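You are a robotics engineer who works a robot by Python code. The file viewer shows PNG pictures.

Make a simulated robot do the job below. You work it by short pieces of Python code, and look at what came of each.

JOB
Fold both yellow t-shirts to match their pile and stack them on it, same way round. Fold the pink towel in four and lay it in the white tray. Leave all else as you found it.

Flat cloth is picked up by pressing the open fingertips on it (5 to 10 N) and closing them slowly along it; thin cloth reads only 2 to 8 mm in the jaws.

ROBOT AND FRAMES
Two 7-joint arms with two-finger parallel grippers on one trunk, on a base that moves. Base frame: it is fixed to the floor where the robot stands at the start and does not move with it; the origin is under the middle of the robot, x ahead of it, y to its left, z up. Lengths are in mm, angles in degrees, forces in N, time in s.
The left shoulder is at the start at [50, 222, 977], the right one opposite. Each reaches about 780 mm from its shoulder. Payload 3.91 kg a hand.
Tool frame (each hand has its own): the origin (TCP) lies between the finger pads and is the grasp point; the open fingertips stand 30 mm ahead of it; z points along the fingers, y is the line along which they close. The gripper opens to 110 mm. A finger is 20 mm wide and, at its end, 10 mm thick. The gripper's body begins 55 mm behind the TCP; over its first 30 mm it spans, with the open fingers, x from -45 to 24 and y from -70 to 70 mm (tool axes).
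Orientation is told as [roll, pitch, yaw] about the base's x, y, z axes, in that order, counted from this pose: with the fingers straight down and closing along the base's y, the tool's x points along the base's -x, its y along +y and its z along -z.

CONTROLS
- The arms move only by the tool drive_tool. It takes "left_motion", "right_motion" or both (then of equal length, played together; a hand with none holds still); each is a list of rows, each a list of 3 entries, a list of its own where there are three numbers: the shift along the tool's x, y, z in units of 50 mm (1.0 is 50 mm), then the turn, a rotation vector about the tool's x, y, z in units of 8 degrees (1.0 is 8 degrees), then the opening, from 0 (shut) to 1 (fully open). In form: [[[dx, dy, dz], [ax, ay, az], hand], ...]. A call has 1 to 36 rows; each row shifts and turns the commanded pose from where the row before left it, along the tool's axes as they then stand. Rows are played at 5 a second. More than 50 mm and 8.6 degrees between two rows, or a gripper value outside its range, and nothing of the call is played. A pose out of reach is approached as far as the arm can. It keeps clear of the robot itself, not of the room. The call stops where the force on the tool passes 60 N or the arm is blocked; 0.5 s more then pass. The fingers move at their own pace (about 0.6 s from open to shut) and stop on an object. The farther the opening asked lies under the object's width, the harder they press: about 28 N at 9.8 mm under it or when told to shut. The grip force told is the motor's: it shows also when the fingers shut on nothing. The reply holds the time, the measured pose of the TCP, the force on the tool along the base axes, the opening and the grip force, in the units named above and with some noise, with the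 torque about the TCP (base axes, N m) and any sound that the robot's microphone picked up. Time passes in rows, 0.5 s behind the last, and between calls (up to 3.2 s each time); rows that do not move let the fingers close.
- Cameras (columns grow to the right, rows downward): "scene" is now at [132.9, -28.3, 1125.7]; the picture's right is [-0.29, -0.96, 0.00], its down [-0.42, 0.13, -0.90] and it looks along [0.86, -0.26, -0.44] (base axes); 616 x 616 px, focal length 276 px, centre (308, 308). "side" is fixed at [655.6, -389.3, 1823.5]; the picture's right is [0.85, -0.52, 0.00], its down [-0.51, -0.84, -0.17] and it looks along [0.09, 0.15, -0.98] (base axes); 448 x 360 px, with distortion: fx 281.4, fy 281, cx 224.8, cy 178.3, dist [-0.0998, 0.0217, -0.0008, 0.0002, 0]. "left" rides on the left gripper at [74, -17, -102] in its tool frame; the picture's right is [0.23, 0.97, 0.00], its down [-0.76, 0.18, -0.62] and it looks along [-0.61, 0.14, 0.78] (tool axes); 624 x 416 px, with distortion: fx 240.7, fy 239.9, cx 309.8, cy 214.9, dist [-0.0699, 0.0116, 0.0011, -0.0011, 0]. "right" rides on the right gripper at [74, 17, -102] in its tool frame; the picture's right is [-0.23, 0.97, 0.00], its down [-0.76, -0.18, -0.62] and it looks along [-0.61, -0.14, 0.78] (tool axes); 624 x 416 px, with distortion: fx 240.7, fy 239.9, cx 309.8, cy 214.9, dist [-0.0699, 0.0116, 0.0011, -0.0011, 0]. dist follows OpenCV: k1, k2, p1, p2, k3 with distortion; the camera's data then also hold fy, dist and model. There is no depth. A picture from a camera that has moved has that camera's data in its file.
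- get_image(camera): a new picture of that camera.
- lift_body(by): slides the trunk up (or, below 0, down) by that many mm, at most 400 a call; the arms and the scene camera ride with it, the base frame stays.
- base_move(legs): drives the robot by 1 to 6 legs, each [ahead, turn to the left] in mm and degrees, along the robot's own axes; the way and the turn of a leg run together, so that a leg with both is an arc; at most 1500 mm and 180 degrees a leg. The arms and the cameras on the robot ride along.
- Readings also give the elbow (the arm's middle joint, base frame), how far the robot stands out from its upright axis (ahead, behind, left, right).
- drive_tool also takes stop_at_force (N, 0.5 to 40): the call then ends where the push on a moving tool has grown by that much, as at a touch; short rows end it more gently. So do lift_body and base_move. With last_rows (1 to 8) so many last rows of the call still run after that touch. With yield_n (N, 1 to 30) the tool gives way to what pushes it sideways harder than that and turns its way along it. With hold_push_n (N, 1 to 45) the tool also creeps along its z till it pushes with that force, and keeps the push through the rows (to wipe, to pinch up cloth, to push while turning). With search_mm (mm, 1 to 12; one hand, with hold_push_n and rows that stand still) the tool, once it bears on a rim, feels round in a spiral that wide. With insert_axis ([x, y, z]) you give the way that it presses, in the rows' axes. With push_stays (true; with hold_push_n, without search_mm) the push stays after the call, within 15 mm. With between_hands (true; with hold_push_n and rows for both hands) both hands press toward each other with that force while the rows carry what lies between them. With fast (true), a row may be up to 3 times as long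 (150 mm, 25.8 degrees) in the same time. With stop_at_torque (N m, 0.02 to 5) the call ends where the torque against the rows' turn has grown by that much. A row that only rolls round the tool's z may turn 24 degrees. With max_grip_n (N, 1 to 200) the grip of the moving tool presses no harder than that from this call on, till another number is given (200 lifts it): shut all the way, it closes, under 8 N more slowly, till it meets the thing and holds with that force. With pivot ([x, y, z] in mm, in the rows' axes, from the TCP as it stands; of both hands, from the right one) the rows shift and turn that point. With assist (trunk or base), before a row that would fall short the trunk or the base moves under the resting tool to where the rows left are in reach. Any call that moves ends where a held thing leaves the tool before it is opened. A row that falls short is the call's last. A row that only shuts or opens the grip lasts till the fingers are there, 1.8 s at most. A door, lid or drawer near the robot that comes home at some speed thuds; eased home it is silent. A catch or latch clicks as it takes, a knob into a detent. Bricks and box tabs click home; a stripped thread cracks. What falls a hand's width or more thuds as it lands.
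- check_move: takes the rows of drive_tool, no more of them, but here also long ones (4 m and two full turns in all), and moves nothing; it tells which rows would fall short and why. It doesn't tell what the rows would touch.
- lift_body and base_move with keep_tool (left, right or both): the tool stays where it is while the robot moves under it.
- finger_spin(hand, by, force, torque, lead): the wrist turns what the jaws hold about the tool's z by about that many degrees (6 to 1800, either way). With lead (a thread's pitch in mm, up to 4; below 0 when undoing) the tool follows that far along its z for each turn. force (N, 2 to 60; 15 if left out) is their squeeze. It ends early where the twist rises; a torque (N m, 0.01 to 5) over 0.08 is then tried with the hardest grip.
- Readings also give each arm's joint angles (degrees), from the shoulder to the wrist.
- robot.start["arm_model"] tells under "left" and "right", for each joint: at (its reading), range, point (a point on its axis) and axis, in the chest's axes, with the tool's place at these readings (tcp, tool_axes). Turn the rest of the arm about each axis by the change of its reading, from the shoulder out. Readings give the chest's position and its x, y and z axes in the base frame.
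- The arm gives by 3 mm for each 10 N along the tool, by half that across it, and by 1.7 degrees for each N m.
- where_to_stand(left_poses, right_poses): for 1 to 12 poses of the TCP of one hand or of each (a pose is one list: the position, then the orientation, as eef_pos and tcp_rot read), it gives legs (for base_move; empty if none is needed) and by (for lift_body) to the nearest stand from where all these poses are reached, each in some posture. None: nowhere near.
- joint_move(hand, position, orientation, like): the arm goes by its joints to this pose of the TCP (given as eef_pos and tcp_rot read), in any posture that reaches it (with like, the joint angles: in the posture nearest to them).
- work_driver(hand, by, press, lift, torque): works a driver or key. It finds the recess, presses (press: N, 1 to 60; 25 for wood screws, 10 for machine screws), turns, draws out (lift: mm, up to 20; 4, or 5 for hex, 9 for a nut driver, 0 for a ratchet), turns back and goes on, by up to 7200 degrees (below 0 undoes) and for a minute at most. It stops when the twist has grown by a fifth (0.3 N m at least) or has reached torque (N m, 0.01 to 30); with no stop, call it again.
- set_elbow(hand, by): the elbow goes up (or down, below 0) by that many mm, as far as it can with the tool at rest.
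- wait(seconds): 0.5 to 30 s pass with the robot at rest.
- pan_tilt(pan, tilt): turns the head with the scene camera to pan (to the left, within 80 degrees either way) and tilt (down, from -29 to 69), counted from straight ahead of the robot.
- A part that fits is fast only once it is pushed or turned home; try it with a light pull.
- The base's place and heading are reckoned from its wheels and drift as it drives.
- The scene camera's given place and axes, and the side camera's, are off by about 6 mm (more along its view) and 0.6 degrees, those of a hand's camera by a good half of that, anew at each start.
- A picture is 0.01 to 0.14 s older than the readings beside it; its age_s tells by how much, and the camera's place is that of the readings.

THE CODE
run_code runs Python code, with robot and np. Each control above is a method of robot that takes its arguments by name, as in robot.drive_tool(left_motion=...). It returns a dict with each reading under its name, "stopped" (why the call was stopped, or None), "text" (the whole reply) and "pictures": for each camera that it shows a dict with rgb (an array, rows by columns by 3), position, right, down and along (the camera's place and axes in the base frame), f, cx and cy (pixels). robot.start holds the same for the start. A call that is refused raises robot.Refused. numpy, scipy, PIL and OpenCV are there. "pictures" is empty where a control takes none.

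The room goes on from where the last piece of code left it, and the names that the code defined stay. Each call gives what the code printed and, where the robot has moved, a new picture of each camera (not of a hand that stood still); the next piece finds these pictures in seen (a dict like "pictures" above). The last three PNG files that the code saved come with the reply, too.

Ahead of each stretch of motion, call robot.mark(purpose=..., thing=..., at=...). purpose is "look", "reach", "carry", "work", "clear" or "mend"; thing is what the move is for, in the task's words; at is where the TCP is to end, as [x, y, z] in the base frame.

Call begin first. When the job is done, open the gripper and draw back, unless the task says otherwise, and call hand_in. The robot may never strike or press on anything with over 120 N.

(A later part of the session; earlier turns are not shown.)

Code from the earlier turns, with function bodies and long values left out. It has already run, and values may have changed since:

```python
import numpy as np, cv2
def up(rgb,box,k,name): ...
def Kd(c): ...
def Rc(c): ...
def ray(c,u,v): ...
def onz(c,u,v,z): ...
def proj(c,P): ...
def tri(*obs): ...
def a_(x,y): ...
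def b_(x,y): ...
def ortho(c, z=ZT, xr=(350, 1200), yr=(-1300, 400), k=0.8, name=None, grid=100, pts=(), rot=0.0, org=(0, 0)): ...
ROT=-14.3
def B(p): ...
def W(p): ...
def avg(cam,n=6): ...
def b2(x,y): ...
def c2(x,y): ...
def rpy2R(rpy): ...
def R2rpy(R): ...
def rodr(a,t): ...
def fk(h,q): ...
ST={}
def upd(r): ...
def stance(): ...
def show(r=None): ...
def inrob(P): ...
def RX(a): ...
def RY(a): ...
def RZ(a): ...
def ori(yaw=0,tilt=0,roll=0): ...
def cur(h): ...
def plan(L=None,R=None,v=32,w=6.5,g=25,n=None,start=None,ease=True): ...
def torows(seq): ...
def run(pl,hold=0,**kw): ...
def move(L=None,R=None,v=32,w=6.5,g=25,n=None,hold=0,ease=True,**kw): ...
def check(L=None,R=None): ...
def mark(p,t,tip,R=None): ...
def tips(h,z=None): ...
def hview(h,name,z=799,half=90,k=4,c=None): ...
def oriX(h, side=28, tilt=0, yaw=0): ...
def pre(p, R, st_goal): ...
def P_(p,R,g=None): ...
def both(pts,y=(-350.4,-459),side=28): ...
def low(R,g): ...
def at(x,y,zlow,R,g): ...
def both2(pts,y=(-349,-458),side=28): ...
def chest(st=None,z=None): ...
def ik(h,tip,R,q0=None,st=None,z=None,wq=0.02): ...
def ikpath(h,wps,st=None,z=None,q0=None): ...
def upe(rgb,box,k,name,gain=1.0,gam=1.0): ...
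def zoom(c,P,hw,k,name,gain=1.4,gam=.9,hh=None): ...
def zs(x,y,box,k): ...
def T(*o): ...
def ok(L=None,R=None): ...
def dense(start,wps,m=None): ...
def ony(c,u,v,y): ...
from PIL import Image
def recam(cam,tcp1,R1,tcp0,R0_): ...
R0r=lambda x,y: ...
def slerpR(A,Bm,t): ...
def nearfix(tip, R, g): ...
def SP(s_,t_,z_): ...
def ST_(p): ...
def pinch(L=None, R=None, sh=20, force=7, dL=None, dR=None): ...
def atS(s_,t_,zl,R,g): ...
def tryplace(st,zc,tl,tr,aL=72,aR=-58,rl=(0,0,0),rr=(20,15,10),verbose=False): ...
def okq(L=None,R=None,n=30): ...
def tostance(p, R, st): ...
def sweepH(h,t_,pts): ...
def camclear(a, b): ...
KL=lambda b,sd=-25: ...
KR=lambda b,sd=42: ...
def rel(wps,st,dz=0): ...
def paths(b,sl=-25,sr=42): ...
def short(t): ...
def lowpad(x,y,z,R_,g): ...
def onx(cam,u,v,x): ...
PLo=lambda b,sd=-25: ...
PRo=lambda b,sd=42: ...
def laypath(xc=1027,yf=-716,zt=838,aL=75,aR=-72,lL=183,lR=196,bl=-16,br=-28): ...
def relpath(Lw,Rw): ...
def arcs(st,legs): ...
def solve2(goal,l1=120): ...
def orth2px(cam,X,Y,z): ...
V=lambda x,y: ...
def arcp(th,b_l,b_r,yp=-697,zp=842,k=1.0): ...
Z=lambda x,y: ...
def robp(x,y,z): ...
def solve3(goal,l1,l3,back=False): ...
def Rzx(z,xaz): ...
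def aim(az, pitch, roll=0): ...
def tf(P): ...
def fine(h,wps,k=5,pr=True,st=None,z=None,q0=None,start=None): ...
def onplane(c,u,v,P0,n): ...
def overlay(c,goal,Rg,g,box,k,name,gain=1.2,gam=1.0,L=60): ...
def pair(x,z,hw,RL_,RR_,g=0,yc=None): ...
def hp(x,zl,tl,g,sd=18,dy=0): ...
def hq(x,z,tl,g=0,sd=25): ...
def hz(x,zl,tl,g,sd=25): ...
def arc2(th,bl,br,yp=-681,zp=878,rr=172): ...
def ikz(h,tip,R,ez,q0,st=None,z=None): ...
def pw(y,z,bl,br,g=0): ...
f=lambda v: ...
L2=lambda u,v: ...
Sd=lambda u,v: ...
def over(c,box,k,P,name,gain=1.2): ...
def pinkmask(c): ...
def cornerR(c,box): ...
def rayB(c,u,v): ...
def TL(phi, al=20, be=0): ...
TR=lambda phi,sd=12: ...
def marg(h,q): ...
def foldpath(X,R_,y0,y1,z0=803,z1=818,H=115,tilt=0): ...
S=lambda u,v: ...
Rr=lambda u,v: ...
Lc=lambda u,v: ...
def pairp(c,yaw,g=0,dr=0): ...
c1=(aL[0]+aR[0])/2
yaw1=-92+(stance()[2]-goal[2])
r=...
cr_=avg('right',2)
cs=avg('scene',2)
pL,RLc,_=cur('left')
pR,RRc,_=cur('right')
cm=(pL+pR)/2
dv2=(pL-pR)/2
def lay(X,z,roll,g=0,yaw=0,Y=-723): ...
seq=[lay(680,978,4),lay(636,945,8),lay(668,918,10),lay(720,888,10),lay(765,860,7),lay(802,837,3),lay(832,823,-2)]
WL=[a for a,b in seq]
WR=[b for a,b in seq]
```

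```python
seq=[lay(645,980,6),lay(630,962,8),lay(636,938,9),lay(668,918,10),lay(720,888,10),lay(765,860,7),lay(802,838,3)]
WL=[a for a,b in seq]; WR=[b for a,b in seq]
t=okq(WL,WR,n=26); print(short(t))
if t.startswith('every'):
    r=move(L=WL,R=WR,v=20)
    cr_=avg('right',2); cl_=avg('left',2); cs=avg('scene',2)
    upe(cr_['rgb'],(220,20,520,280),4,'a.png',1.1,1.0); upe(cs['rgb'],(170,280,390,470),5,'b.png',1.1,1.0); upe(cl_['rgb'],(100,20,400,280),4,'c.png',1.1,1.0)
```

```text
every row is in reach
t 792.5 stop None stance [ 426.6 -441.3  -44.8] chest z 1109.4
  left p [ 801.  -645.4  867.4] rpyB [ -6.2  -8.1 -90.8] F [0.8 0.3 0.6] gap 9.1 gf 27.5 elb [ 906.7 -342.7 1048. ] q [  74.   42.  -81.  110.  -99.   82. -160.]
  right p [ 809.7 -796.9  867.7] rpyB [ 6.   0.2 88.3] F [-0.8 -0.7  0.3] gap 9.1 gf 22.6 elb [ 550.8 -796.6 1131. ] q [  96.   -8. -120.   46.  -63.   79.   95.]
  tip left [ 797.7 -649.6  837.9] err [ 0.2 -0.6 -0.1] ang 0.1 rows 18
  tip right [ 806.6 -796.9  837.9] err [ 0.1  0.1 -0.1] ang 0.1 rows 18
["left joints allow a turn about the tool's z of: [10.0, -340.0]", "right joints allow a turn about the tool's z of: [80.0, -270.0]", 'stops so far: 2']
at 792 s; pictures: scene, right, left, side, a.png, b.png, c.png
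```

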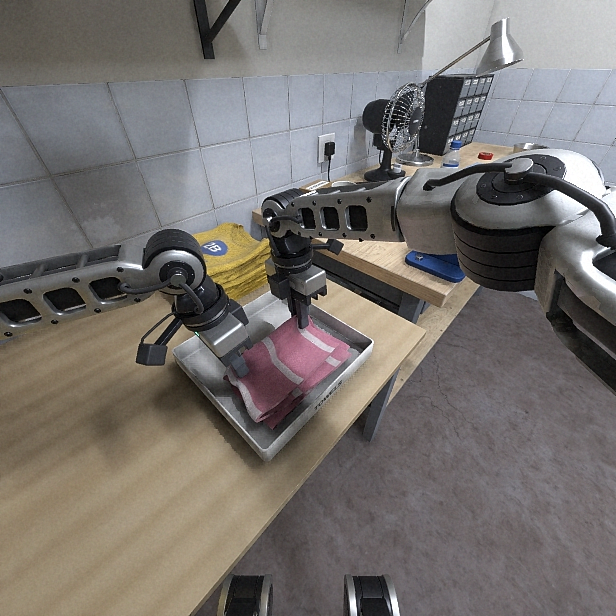

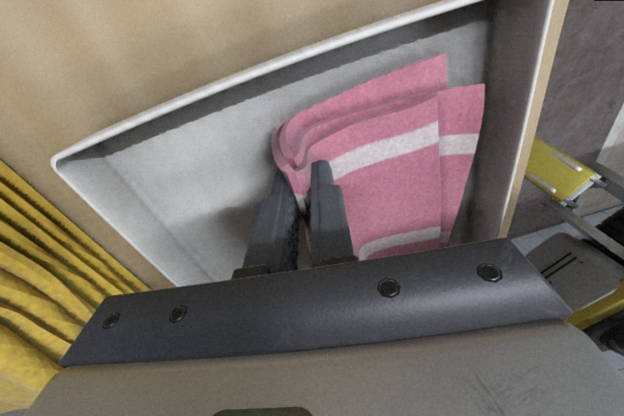

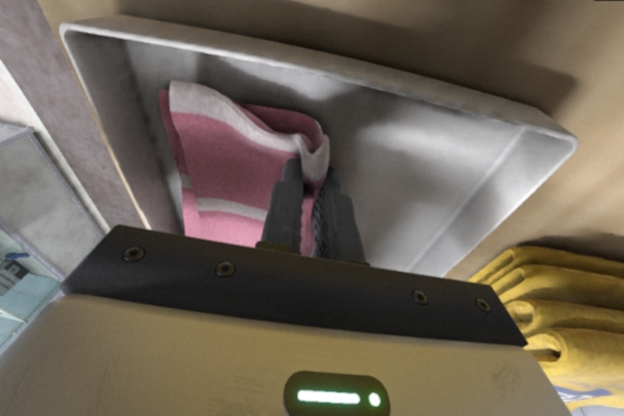

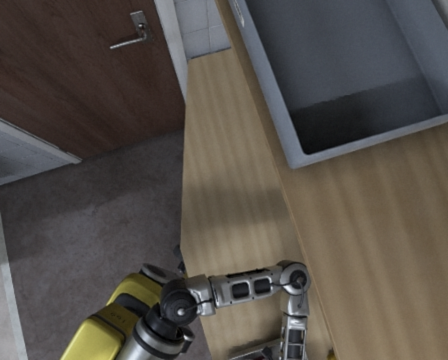

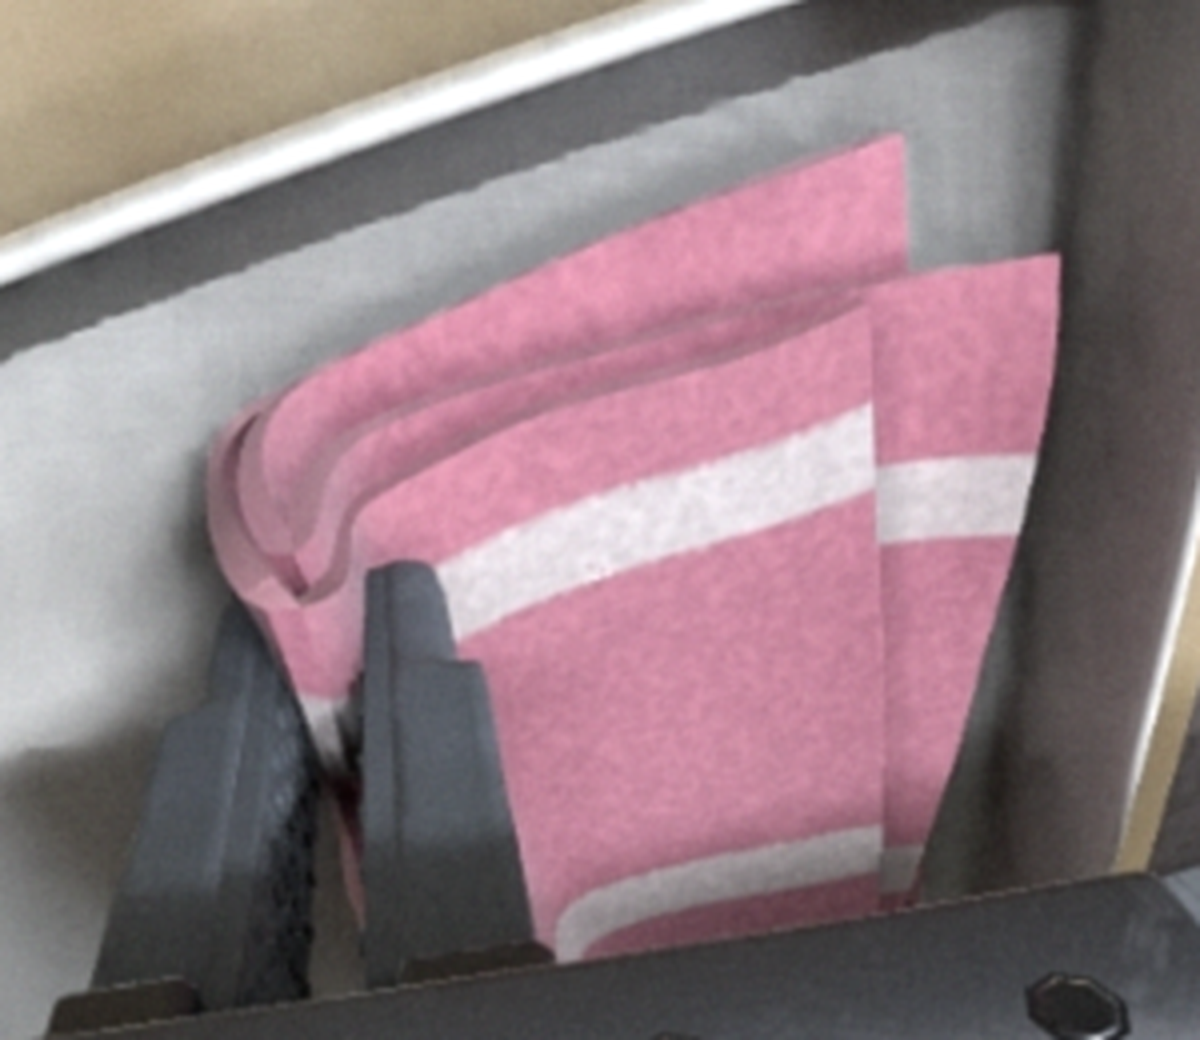

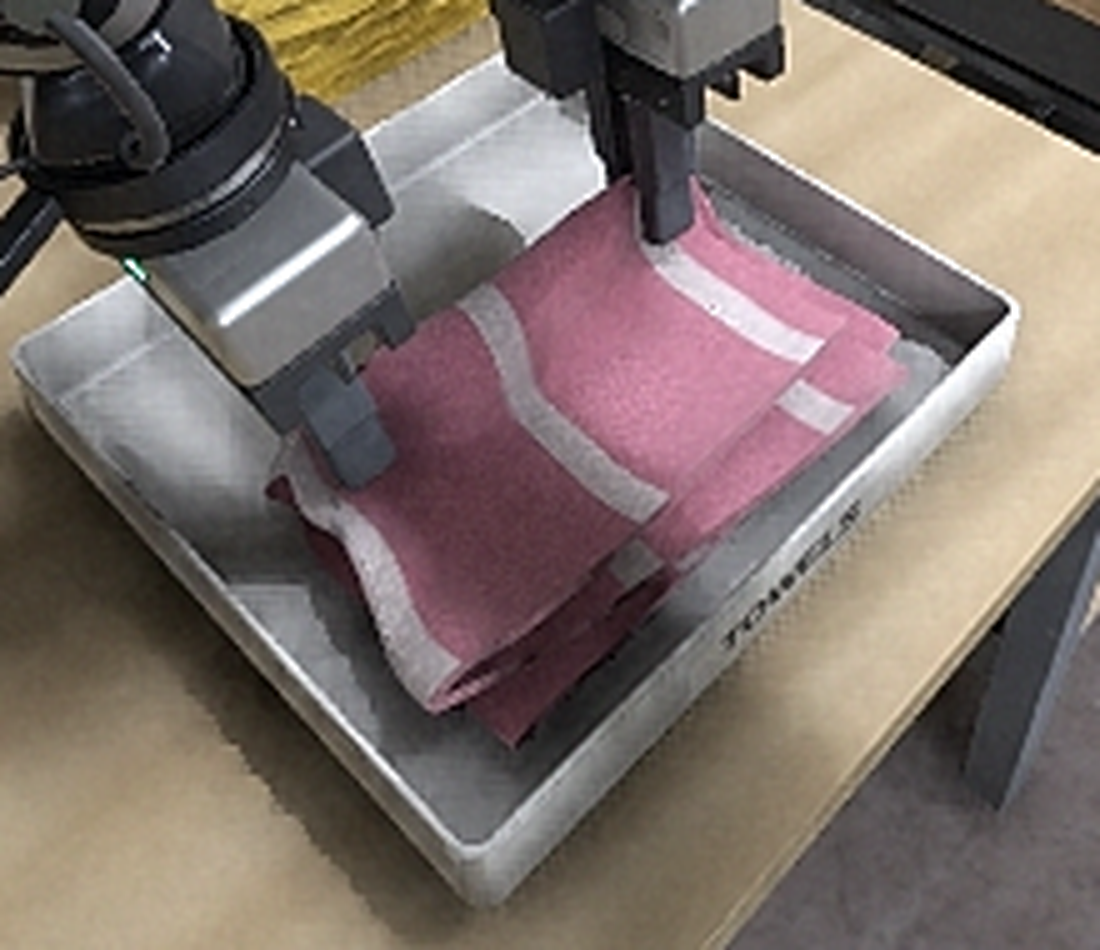

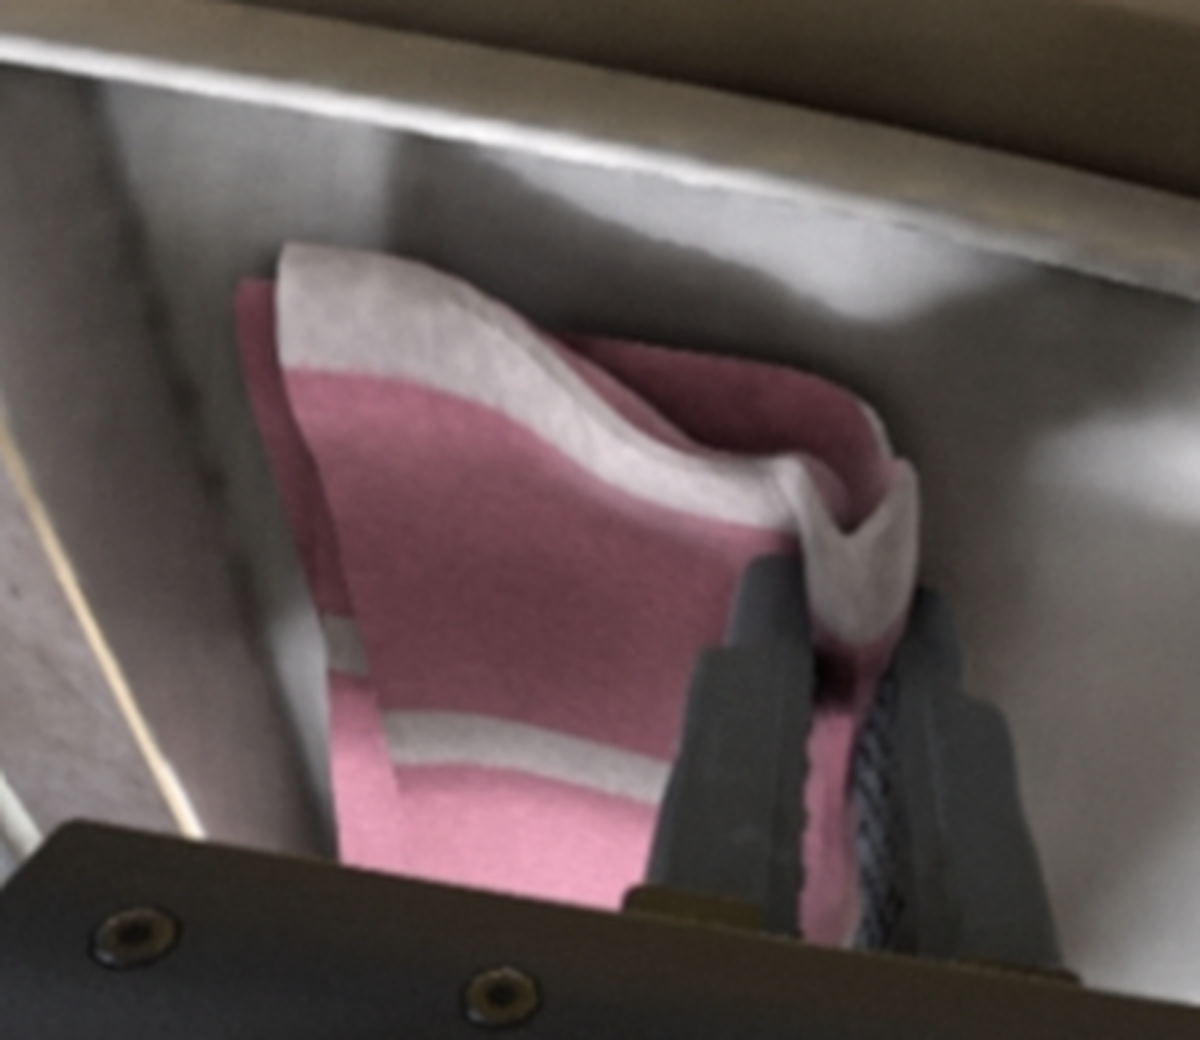

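```python
seq=[lay(822,827,0),lay(835,821,-2),lay(838,822,-3,44),lay(838,870,-3,50),lay(815,930,-3,56)]
WL=[a for a,b in seq]; WR=[b for a,b in seq]
t=okq(WL,WR,n=14); print(short(t))
if t.startswith('every'):
    r=move(L=WL[:2],R=WR[:2],v=16)
    mark('clear','pink towel',WL[-1][0],WL[-1][1])
    r=move(L=WL[2:],R=WR[2:],v=22,g=11)
    cr_=avg('right',3); cl_=avg('left',3); cs=avg('scene',3)
    upe(cr_['rgb'],(150,20,450,280),4,'a.png',1.1,1.0); upe(cs['rgb'],(170,280,390,470),5,'b.png',1.1,1.0); upe(cl_['rgb'],(150,20,450,280),4,'c.png',1.1,1.0)
```

```text
every row is in reach
t 793.7 stop None stance [ 426.6 -441.3  -44.8] chest z 1109.5
  left p [ 830.9 -644.2  851.9] rpyB [ -1.2  -8.  -91.5] F [-0.6  0.8  2.2] gap 9.1 gf 27.3 elb [ 906.5 -337.6 1047. ] q [  74.   43.  -83.  107. -104.   81. -164.]
  right p [ 839.4 -797.4  853.6] rpyB [ 1.2 -0.2 88.3] F [-2.4 -0.9  4.3] gap 9.1 gf 23.3 elb [ 563.4 -776.9 1109. ] q [  92.  -12. -119.   35.  -64.   76.   91.]
  tip left [ 830.1 -648.4  822.2] err [-0.4  0.6  1.2] ang 0.1 rows 4
  tip right [ 838.7 -797.3  823.6] err [-0.7 -0.2  2.6] ang 0.2 rows 4
["left joints allow a turn about the tool's z of: [10.0, -350.0]", "right joints allow a turn about the tool's z of: [80.0, -260.0]", 'stops so far: 2']
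t 797.1 stop None stance [ 426.6 -441.3  -44.8] chest z 1109.4
  left p [ 810.  -645.1  958.7] rpyB [  0.2  -7.8 -91.1] F [ 2.  -0.9 -0.3] gap 55.5 gf 0.1 elb [ 910.7 -354.  1092. ] q [  85.   41.  -76.  112.  -93.   94. -157.]
  right p [ 819.2 -796.3  958.2] rpyB [ 0.1  0.  88.4] F [-0.2 -1.5 -1.5] gap 55.5 gf 0.0 elb [ 532.9 -807.4 1183. ] q [ 106.   -4. -114.   52.  -62.   81.   97.]
  tip left [ 810.1 -649.2  929. ] err [-0.5 -0.2 -1. ] ang 0.6 rows 11
  tip right [ 819.1 -796.3  928.2] err [-0.3  0.7 -1.8] ang 0.1 rows 11
["left joints allow a turn about the tool's z of: [10.0, -330.0]", "right joints allow a turn about the tool's z of: [80.0, -270.0]", 'stops so far: 2']
at 797 s; pictures: scene, right, left, side, a.png, b.png, c.png
```

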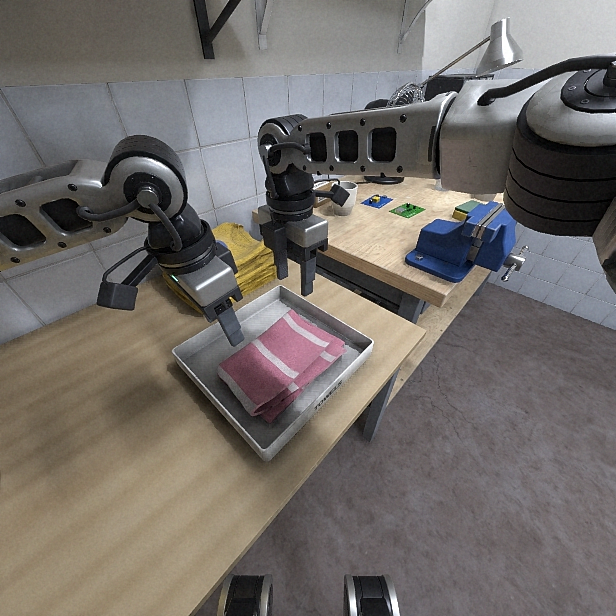

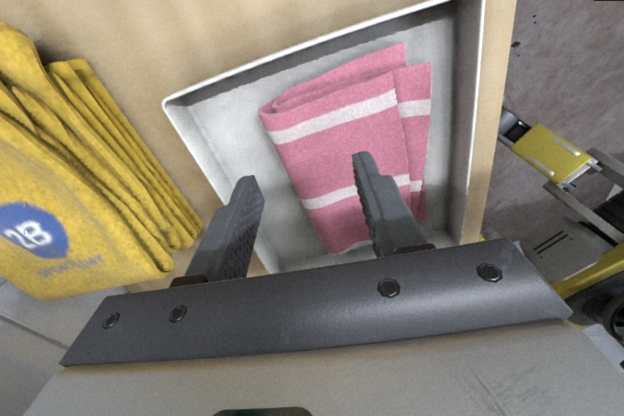

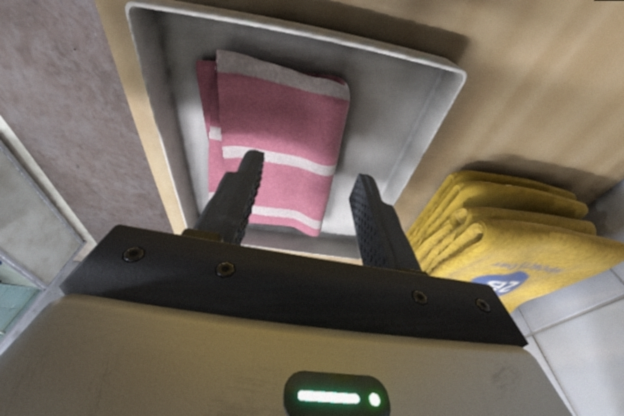

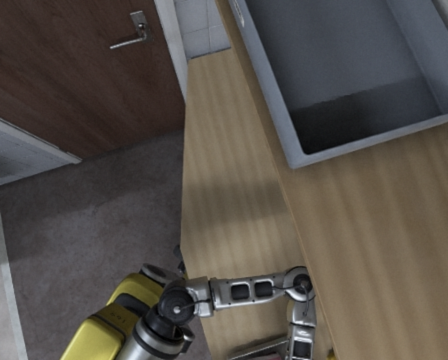

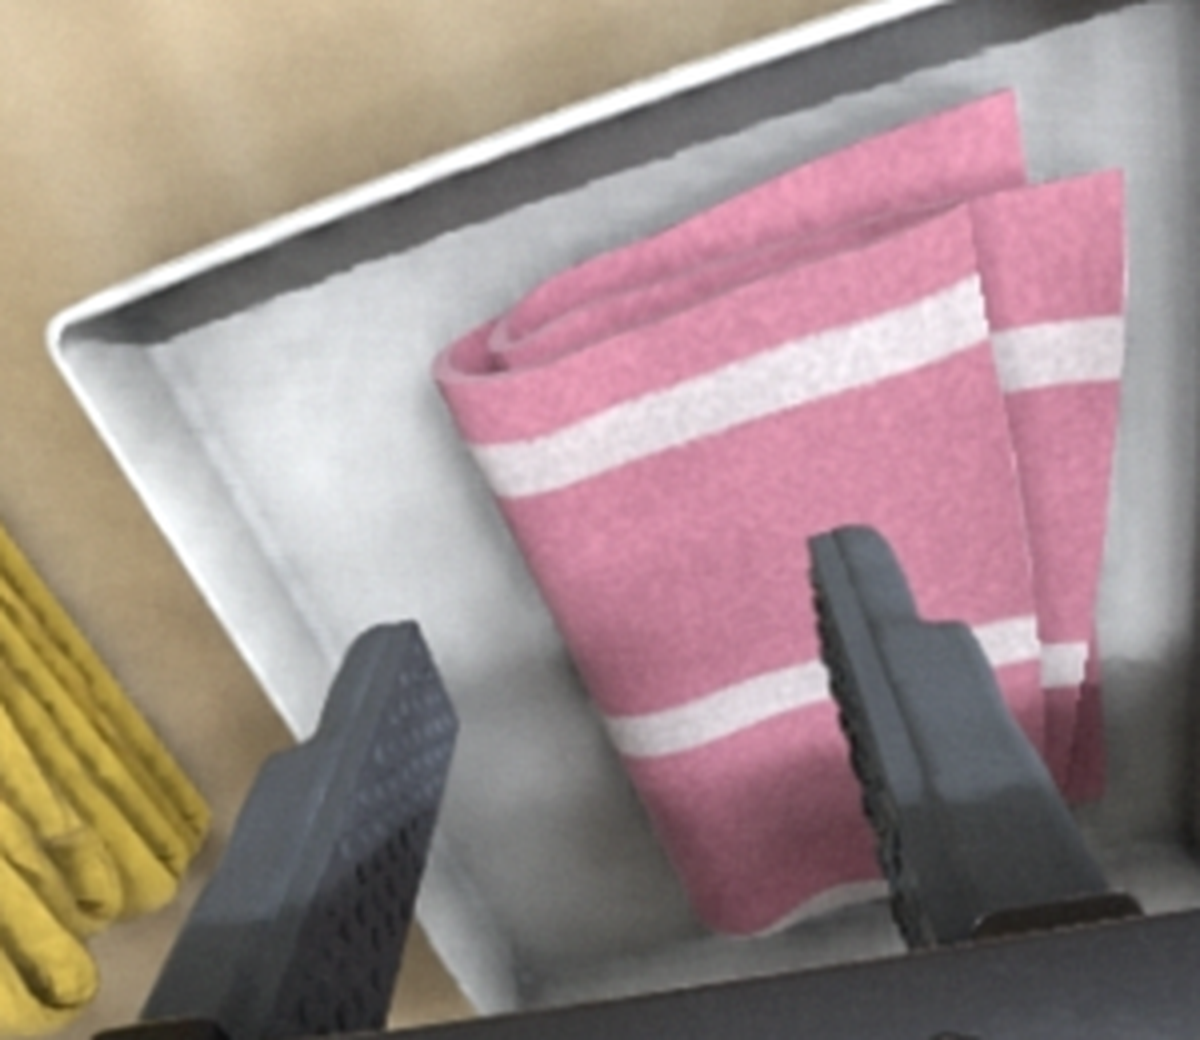

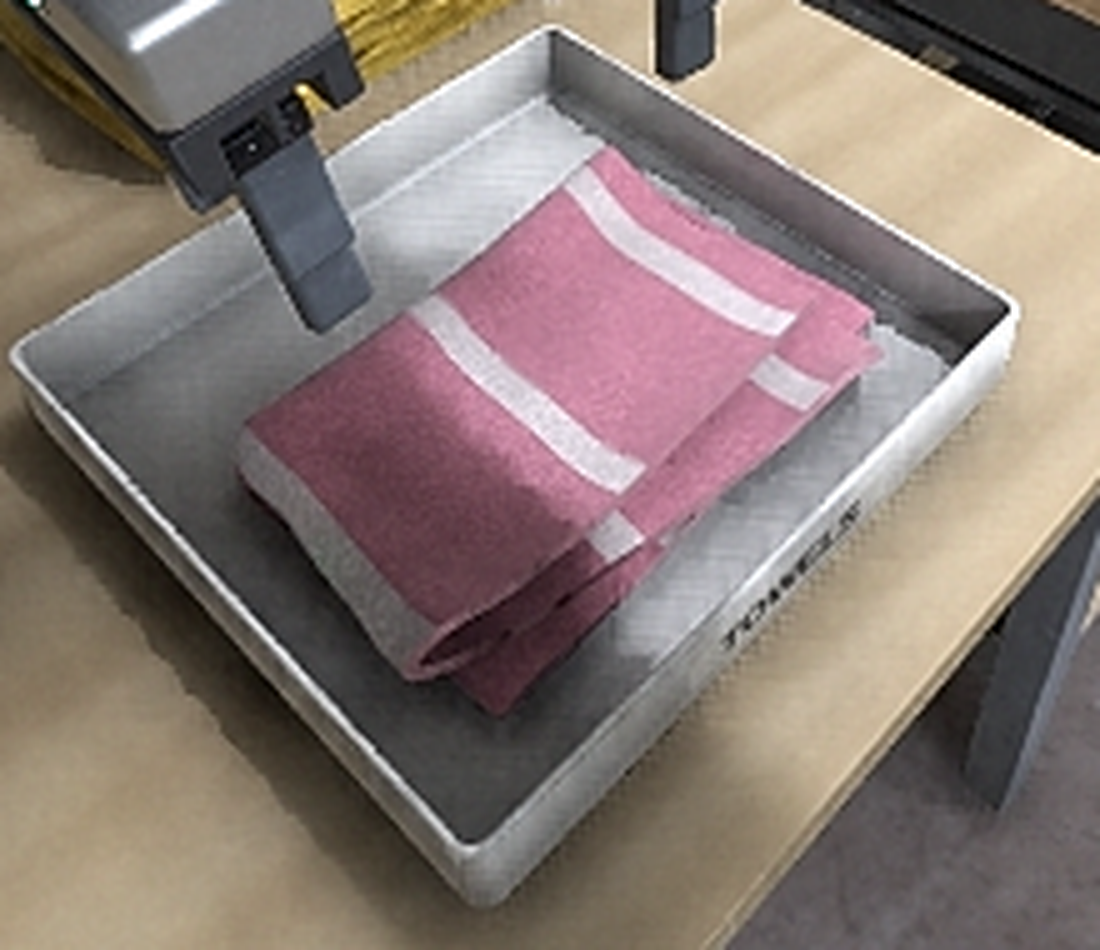

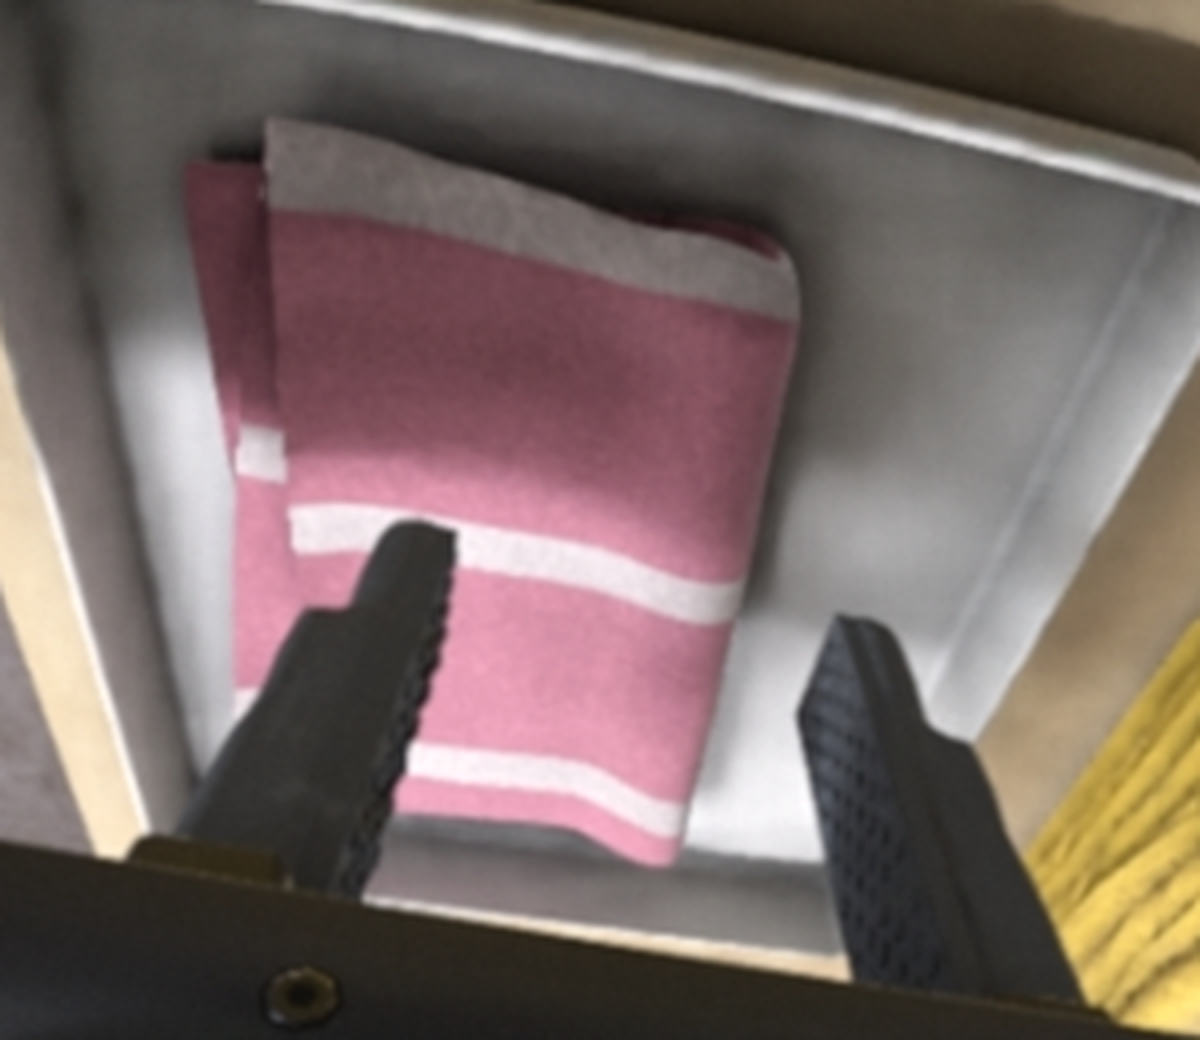

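```python
Rr=lambda u,v:(cr_,150+u/4-.4,20+v/4-.4); Lc=lambda u,v:(cl_,150+u/4-.4,20+v/4-.4); S=lambda u,v:(cs,170+u/5-.4,280+v/5-.4)
print('top tube end');T(Lc(268,120),S(412,678))
print('bottom tube end');T(Lc(187,163),S(497,715))
print('layer2 corner');T(Rr(1013,90),S(876,318))
print('layer3 corner');T(Rr(1122,170),S(885,360))
print('layer4 corner');T(Rr(968,205),S(818,295))
print('layer4 stripe mid');T(Rr(1037,635),S(635,478),Lc(292,530))
print('fold far');T(Rr(450,375),S(612,147),Lc(672,865))
print('fold mid stripe');T(Rr(620,735),S(425,303),Lc(738,603))
ortho(cr_,z=815,xr=(640,950),yr=(-890,-570),k=3,name='a.png',rot=ROT,grid=50)
ortho(cl_,z=815,xr=(640,950),yr=(-890,-570),k=3,name='b.png',rot=ROT,grid=50)
```

```text
top tube end
[ 721.5 -614.6  823.6] [array([-0. , -0.7]), array([ 0.2, -0.3])]
bottom tube end
[ 699.2 -629.3  811.6] [array([-0.1, -1.3]), array([ 0.4, -0.6])]
layer2 corner
[ 721.6 -842.8  805.2] [array([-0.9,  1.2]), array([ 0.6, -0.1])]
layer3 corner
[ 701.1 -822.5  814.1] [array([-1.2,  1.4]), array([ 0.7, -0.1])]
layer4 corner
[ 737.5 -824.5  820.8] [array([-1.1,  1.5]), array([ 0.7, -0. ])]
layer4 stripe mid
[ 724.7 -712.4  825.7] [array([0.5, 0.3]), array([ 0.4, -0.2]), array([ 0.7, -0.4])]
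fold far
[ 855.9 -821.   829.2] [array([ 1.7, -0.5]), array([ 0.1, -1.1]), array([ 0.6, -1.2])]
fold mid stripe
[ 846.7 -709.6  823.5] [array([ 0.8, -1.5]), array([-1.2, -1.2]), array([-1., -1.])]
at 797 s; pictures: a.png, b.png
```

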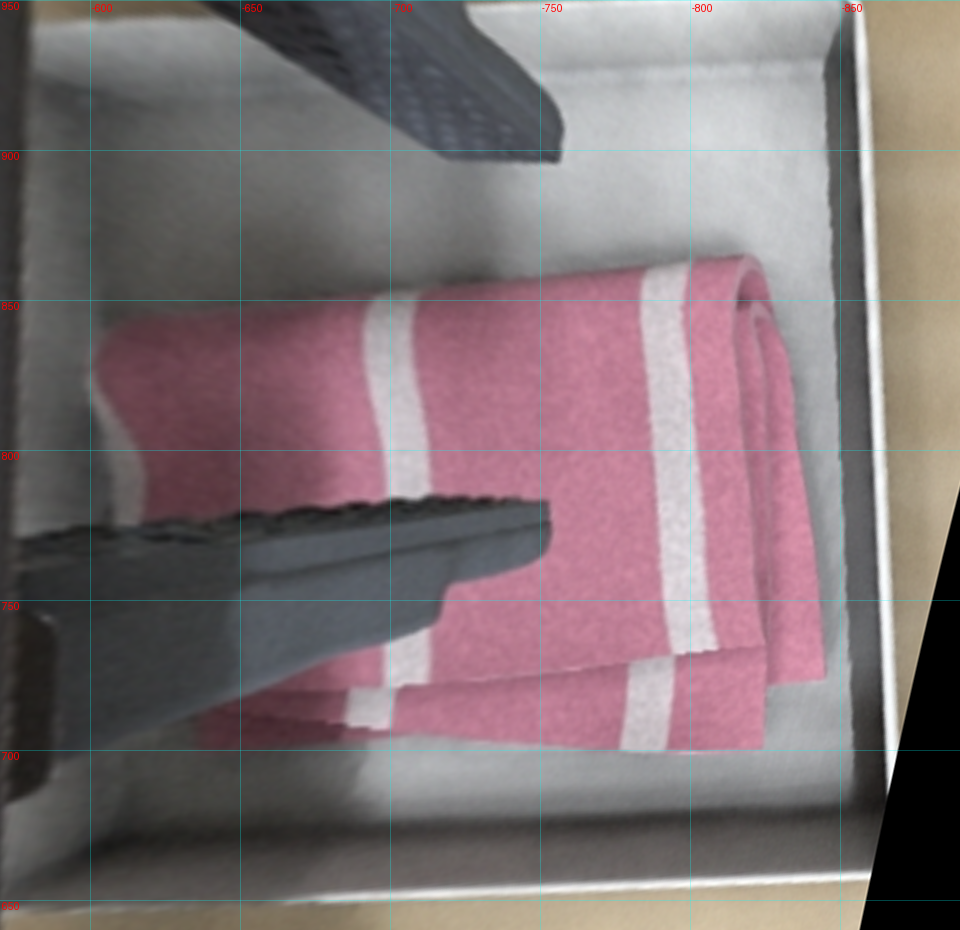

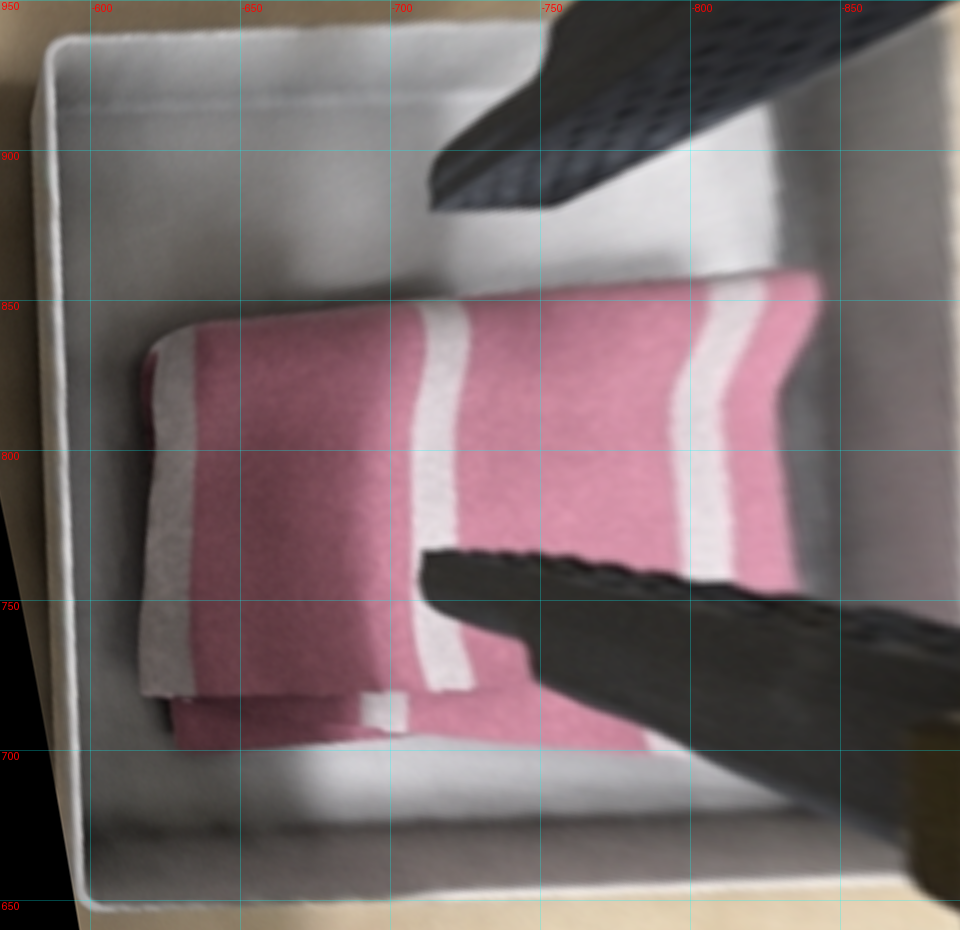

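```python
a,b=lay(770,1000,-3,110)
t=okq([a],[b],n=6); print(short(t))
mark('clear','pink towel',[550,-440,1000],a[1])
r=move(L=[a],R=[b],v=28)
r=robot.base_move(legs=[[-300,12]]); upd(r); show(); print(r['stopped'])
cs=avg('scene',6)
Image.fromarray(cs['rgb']).resize((1232,1232),Image.LANCZOS).save('a.png')
```

```text
every row is in reach
t 798.7 stop None stance [ 426.6 -441.3  -44.8] chest z 1109.4
  left p [ 766.4 -644.5 1030.1] rpyB [ -0.3  -8.  -91.5] F [ 1.3 -0.3 -0.4] gap 110.0 gf 0.1 elb [ 906.4 -381.9 1127. ] q [  92.   36.  -71.  114.  -84.  101. -148.]
  right p [ 774.6 -797.5 1029.6] rpyB [ 0.1 -0.2 88.4] F [ 0.8 -2.5 -0.6] gap 110.0 gf 0.1 elb [ 488.4 -831.1 1233. ] q [ 116.    6. -111.   66.  -59.   85.  102.]
  tip left [ 766.2 -648.6 1000.4] err [0.6 0.3 0.4] ang 0.1 rows 5
  tip right [ 774.5 -797.4  999.6] err [ 0.1 -0.4 -0.4] ang 0.1 rows 5
["left joints allow a turn about the tool's z of: [20.0, -320.0]", "right joints allow a turn about the tool's z of: [90.0, -270.0]", 'stops so far: 2']
t 801.0 stop None stance [ 195.5 -254.1  -33.1] chest z 1109.4
  left p [ 569.9 -383.  1029.8] rpyB [ -0.3  -8.  -79.6] F [ 1.6 -0.8 -0.2] gap 110.0 gf 0.1 elb [ 653.1  -96.7 1126. ] q [  92.   36.  -71.  114.  -84.  101. -148.]
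  right p [ 609.2 -531.1 1029.3] rpyB [  0.1  -0.2 100.2] F [ 0.3 -2.9 -0.3] gap 110.0 gf 0.0 elb [ 336.1 -622.3 1233. ] q [ 116.    5. -111.   66.  -59.   85.  102.]
None
at 801 s; pictures: scene, right, left, side, a.png
```

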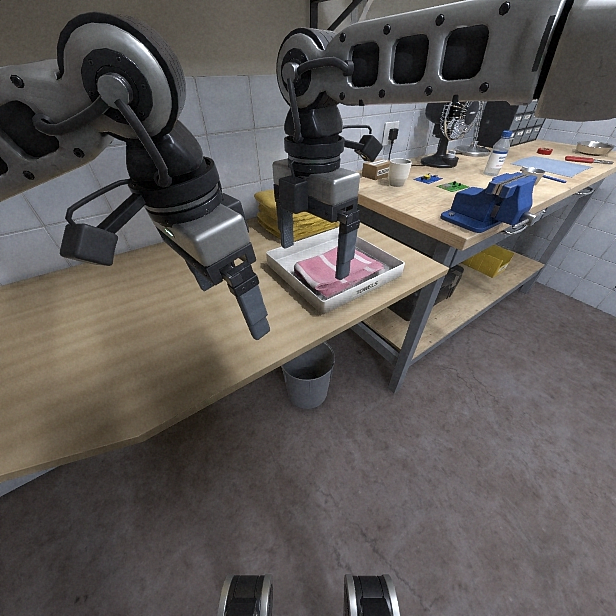

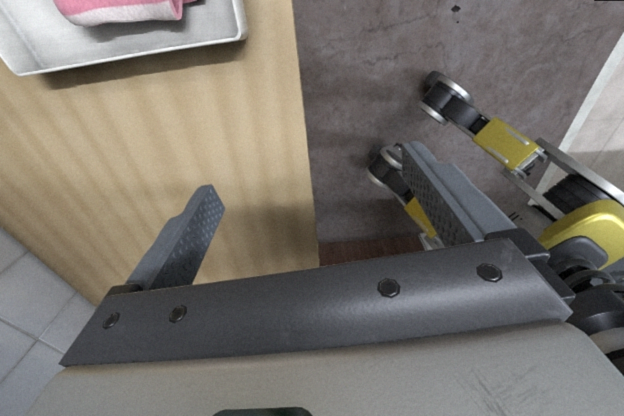

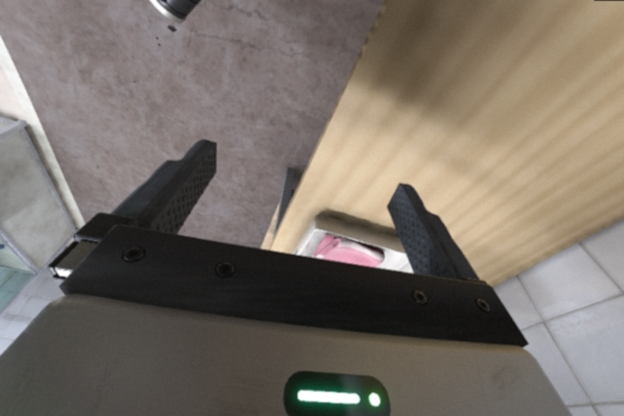

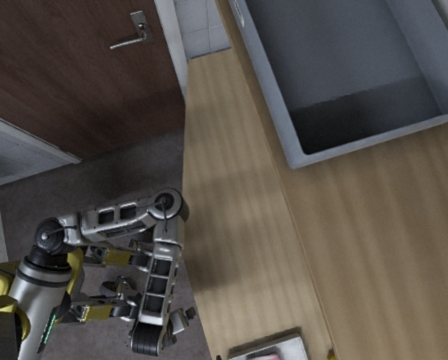

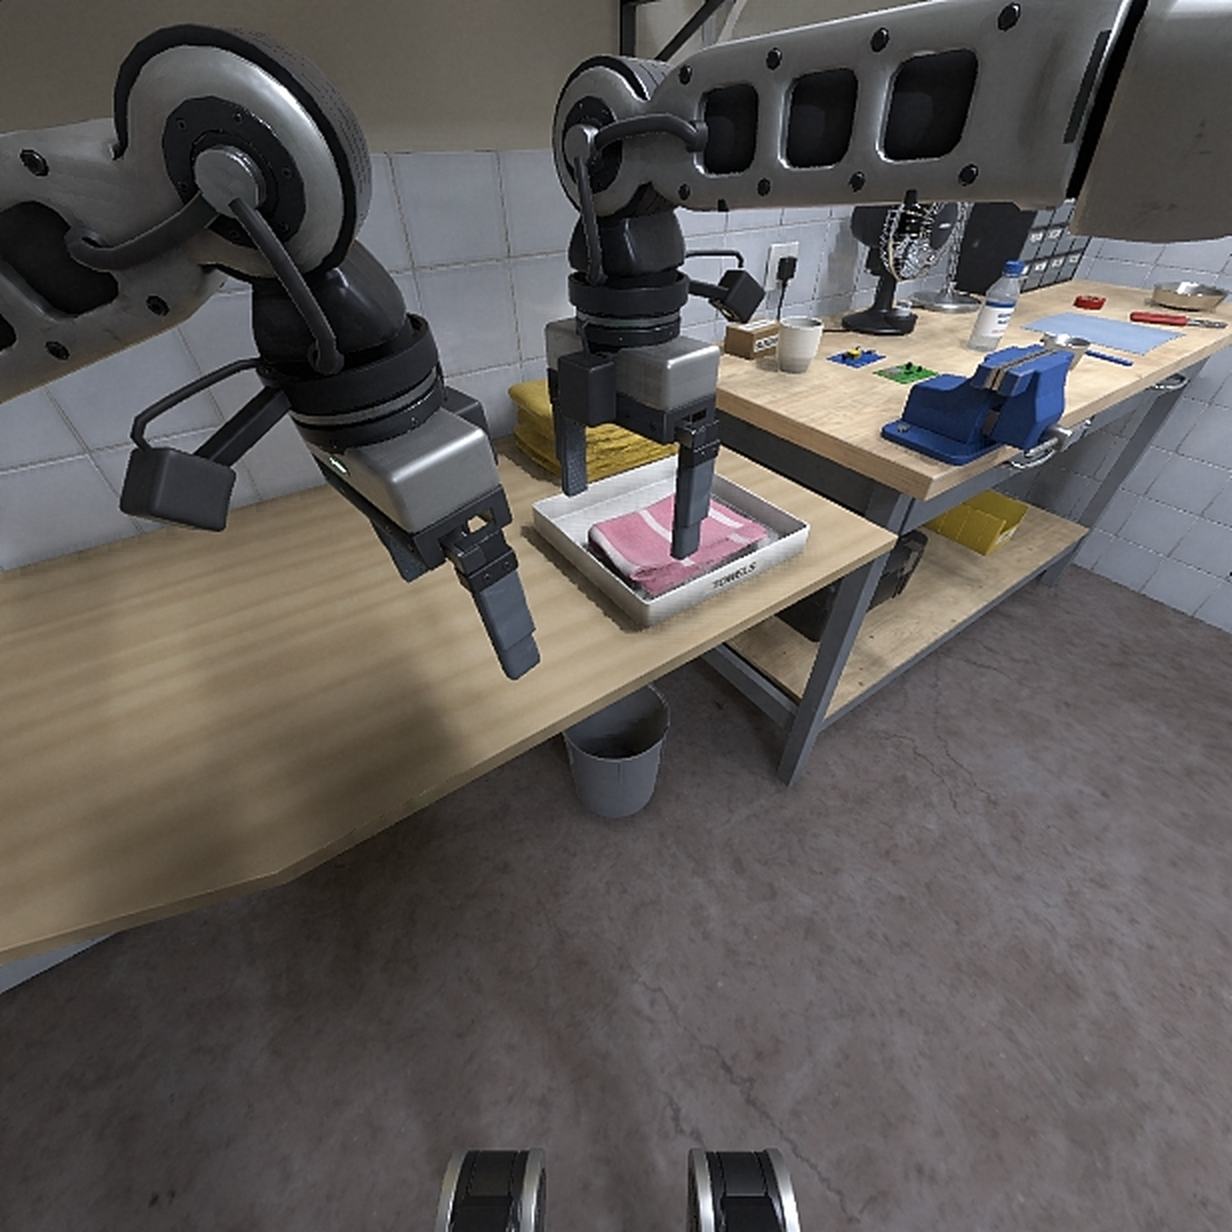

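Request:
hand_in()

```text
Handed in.
```

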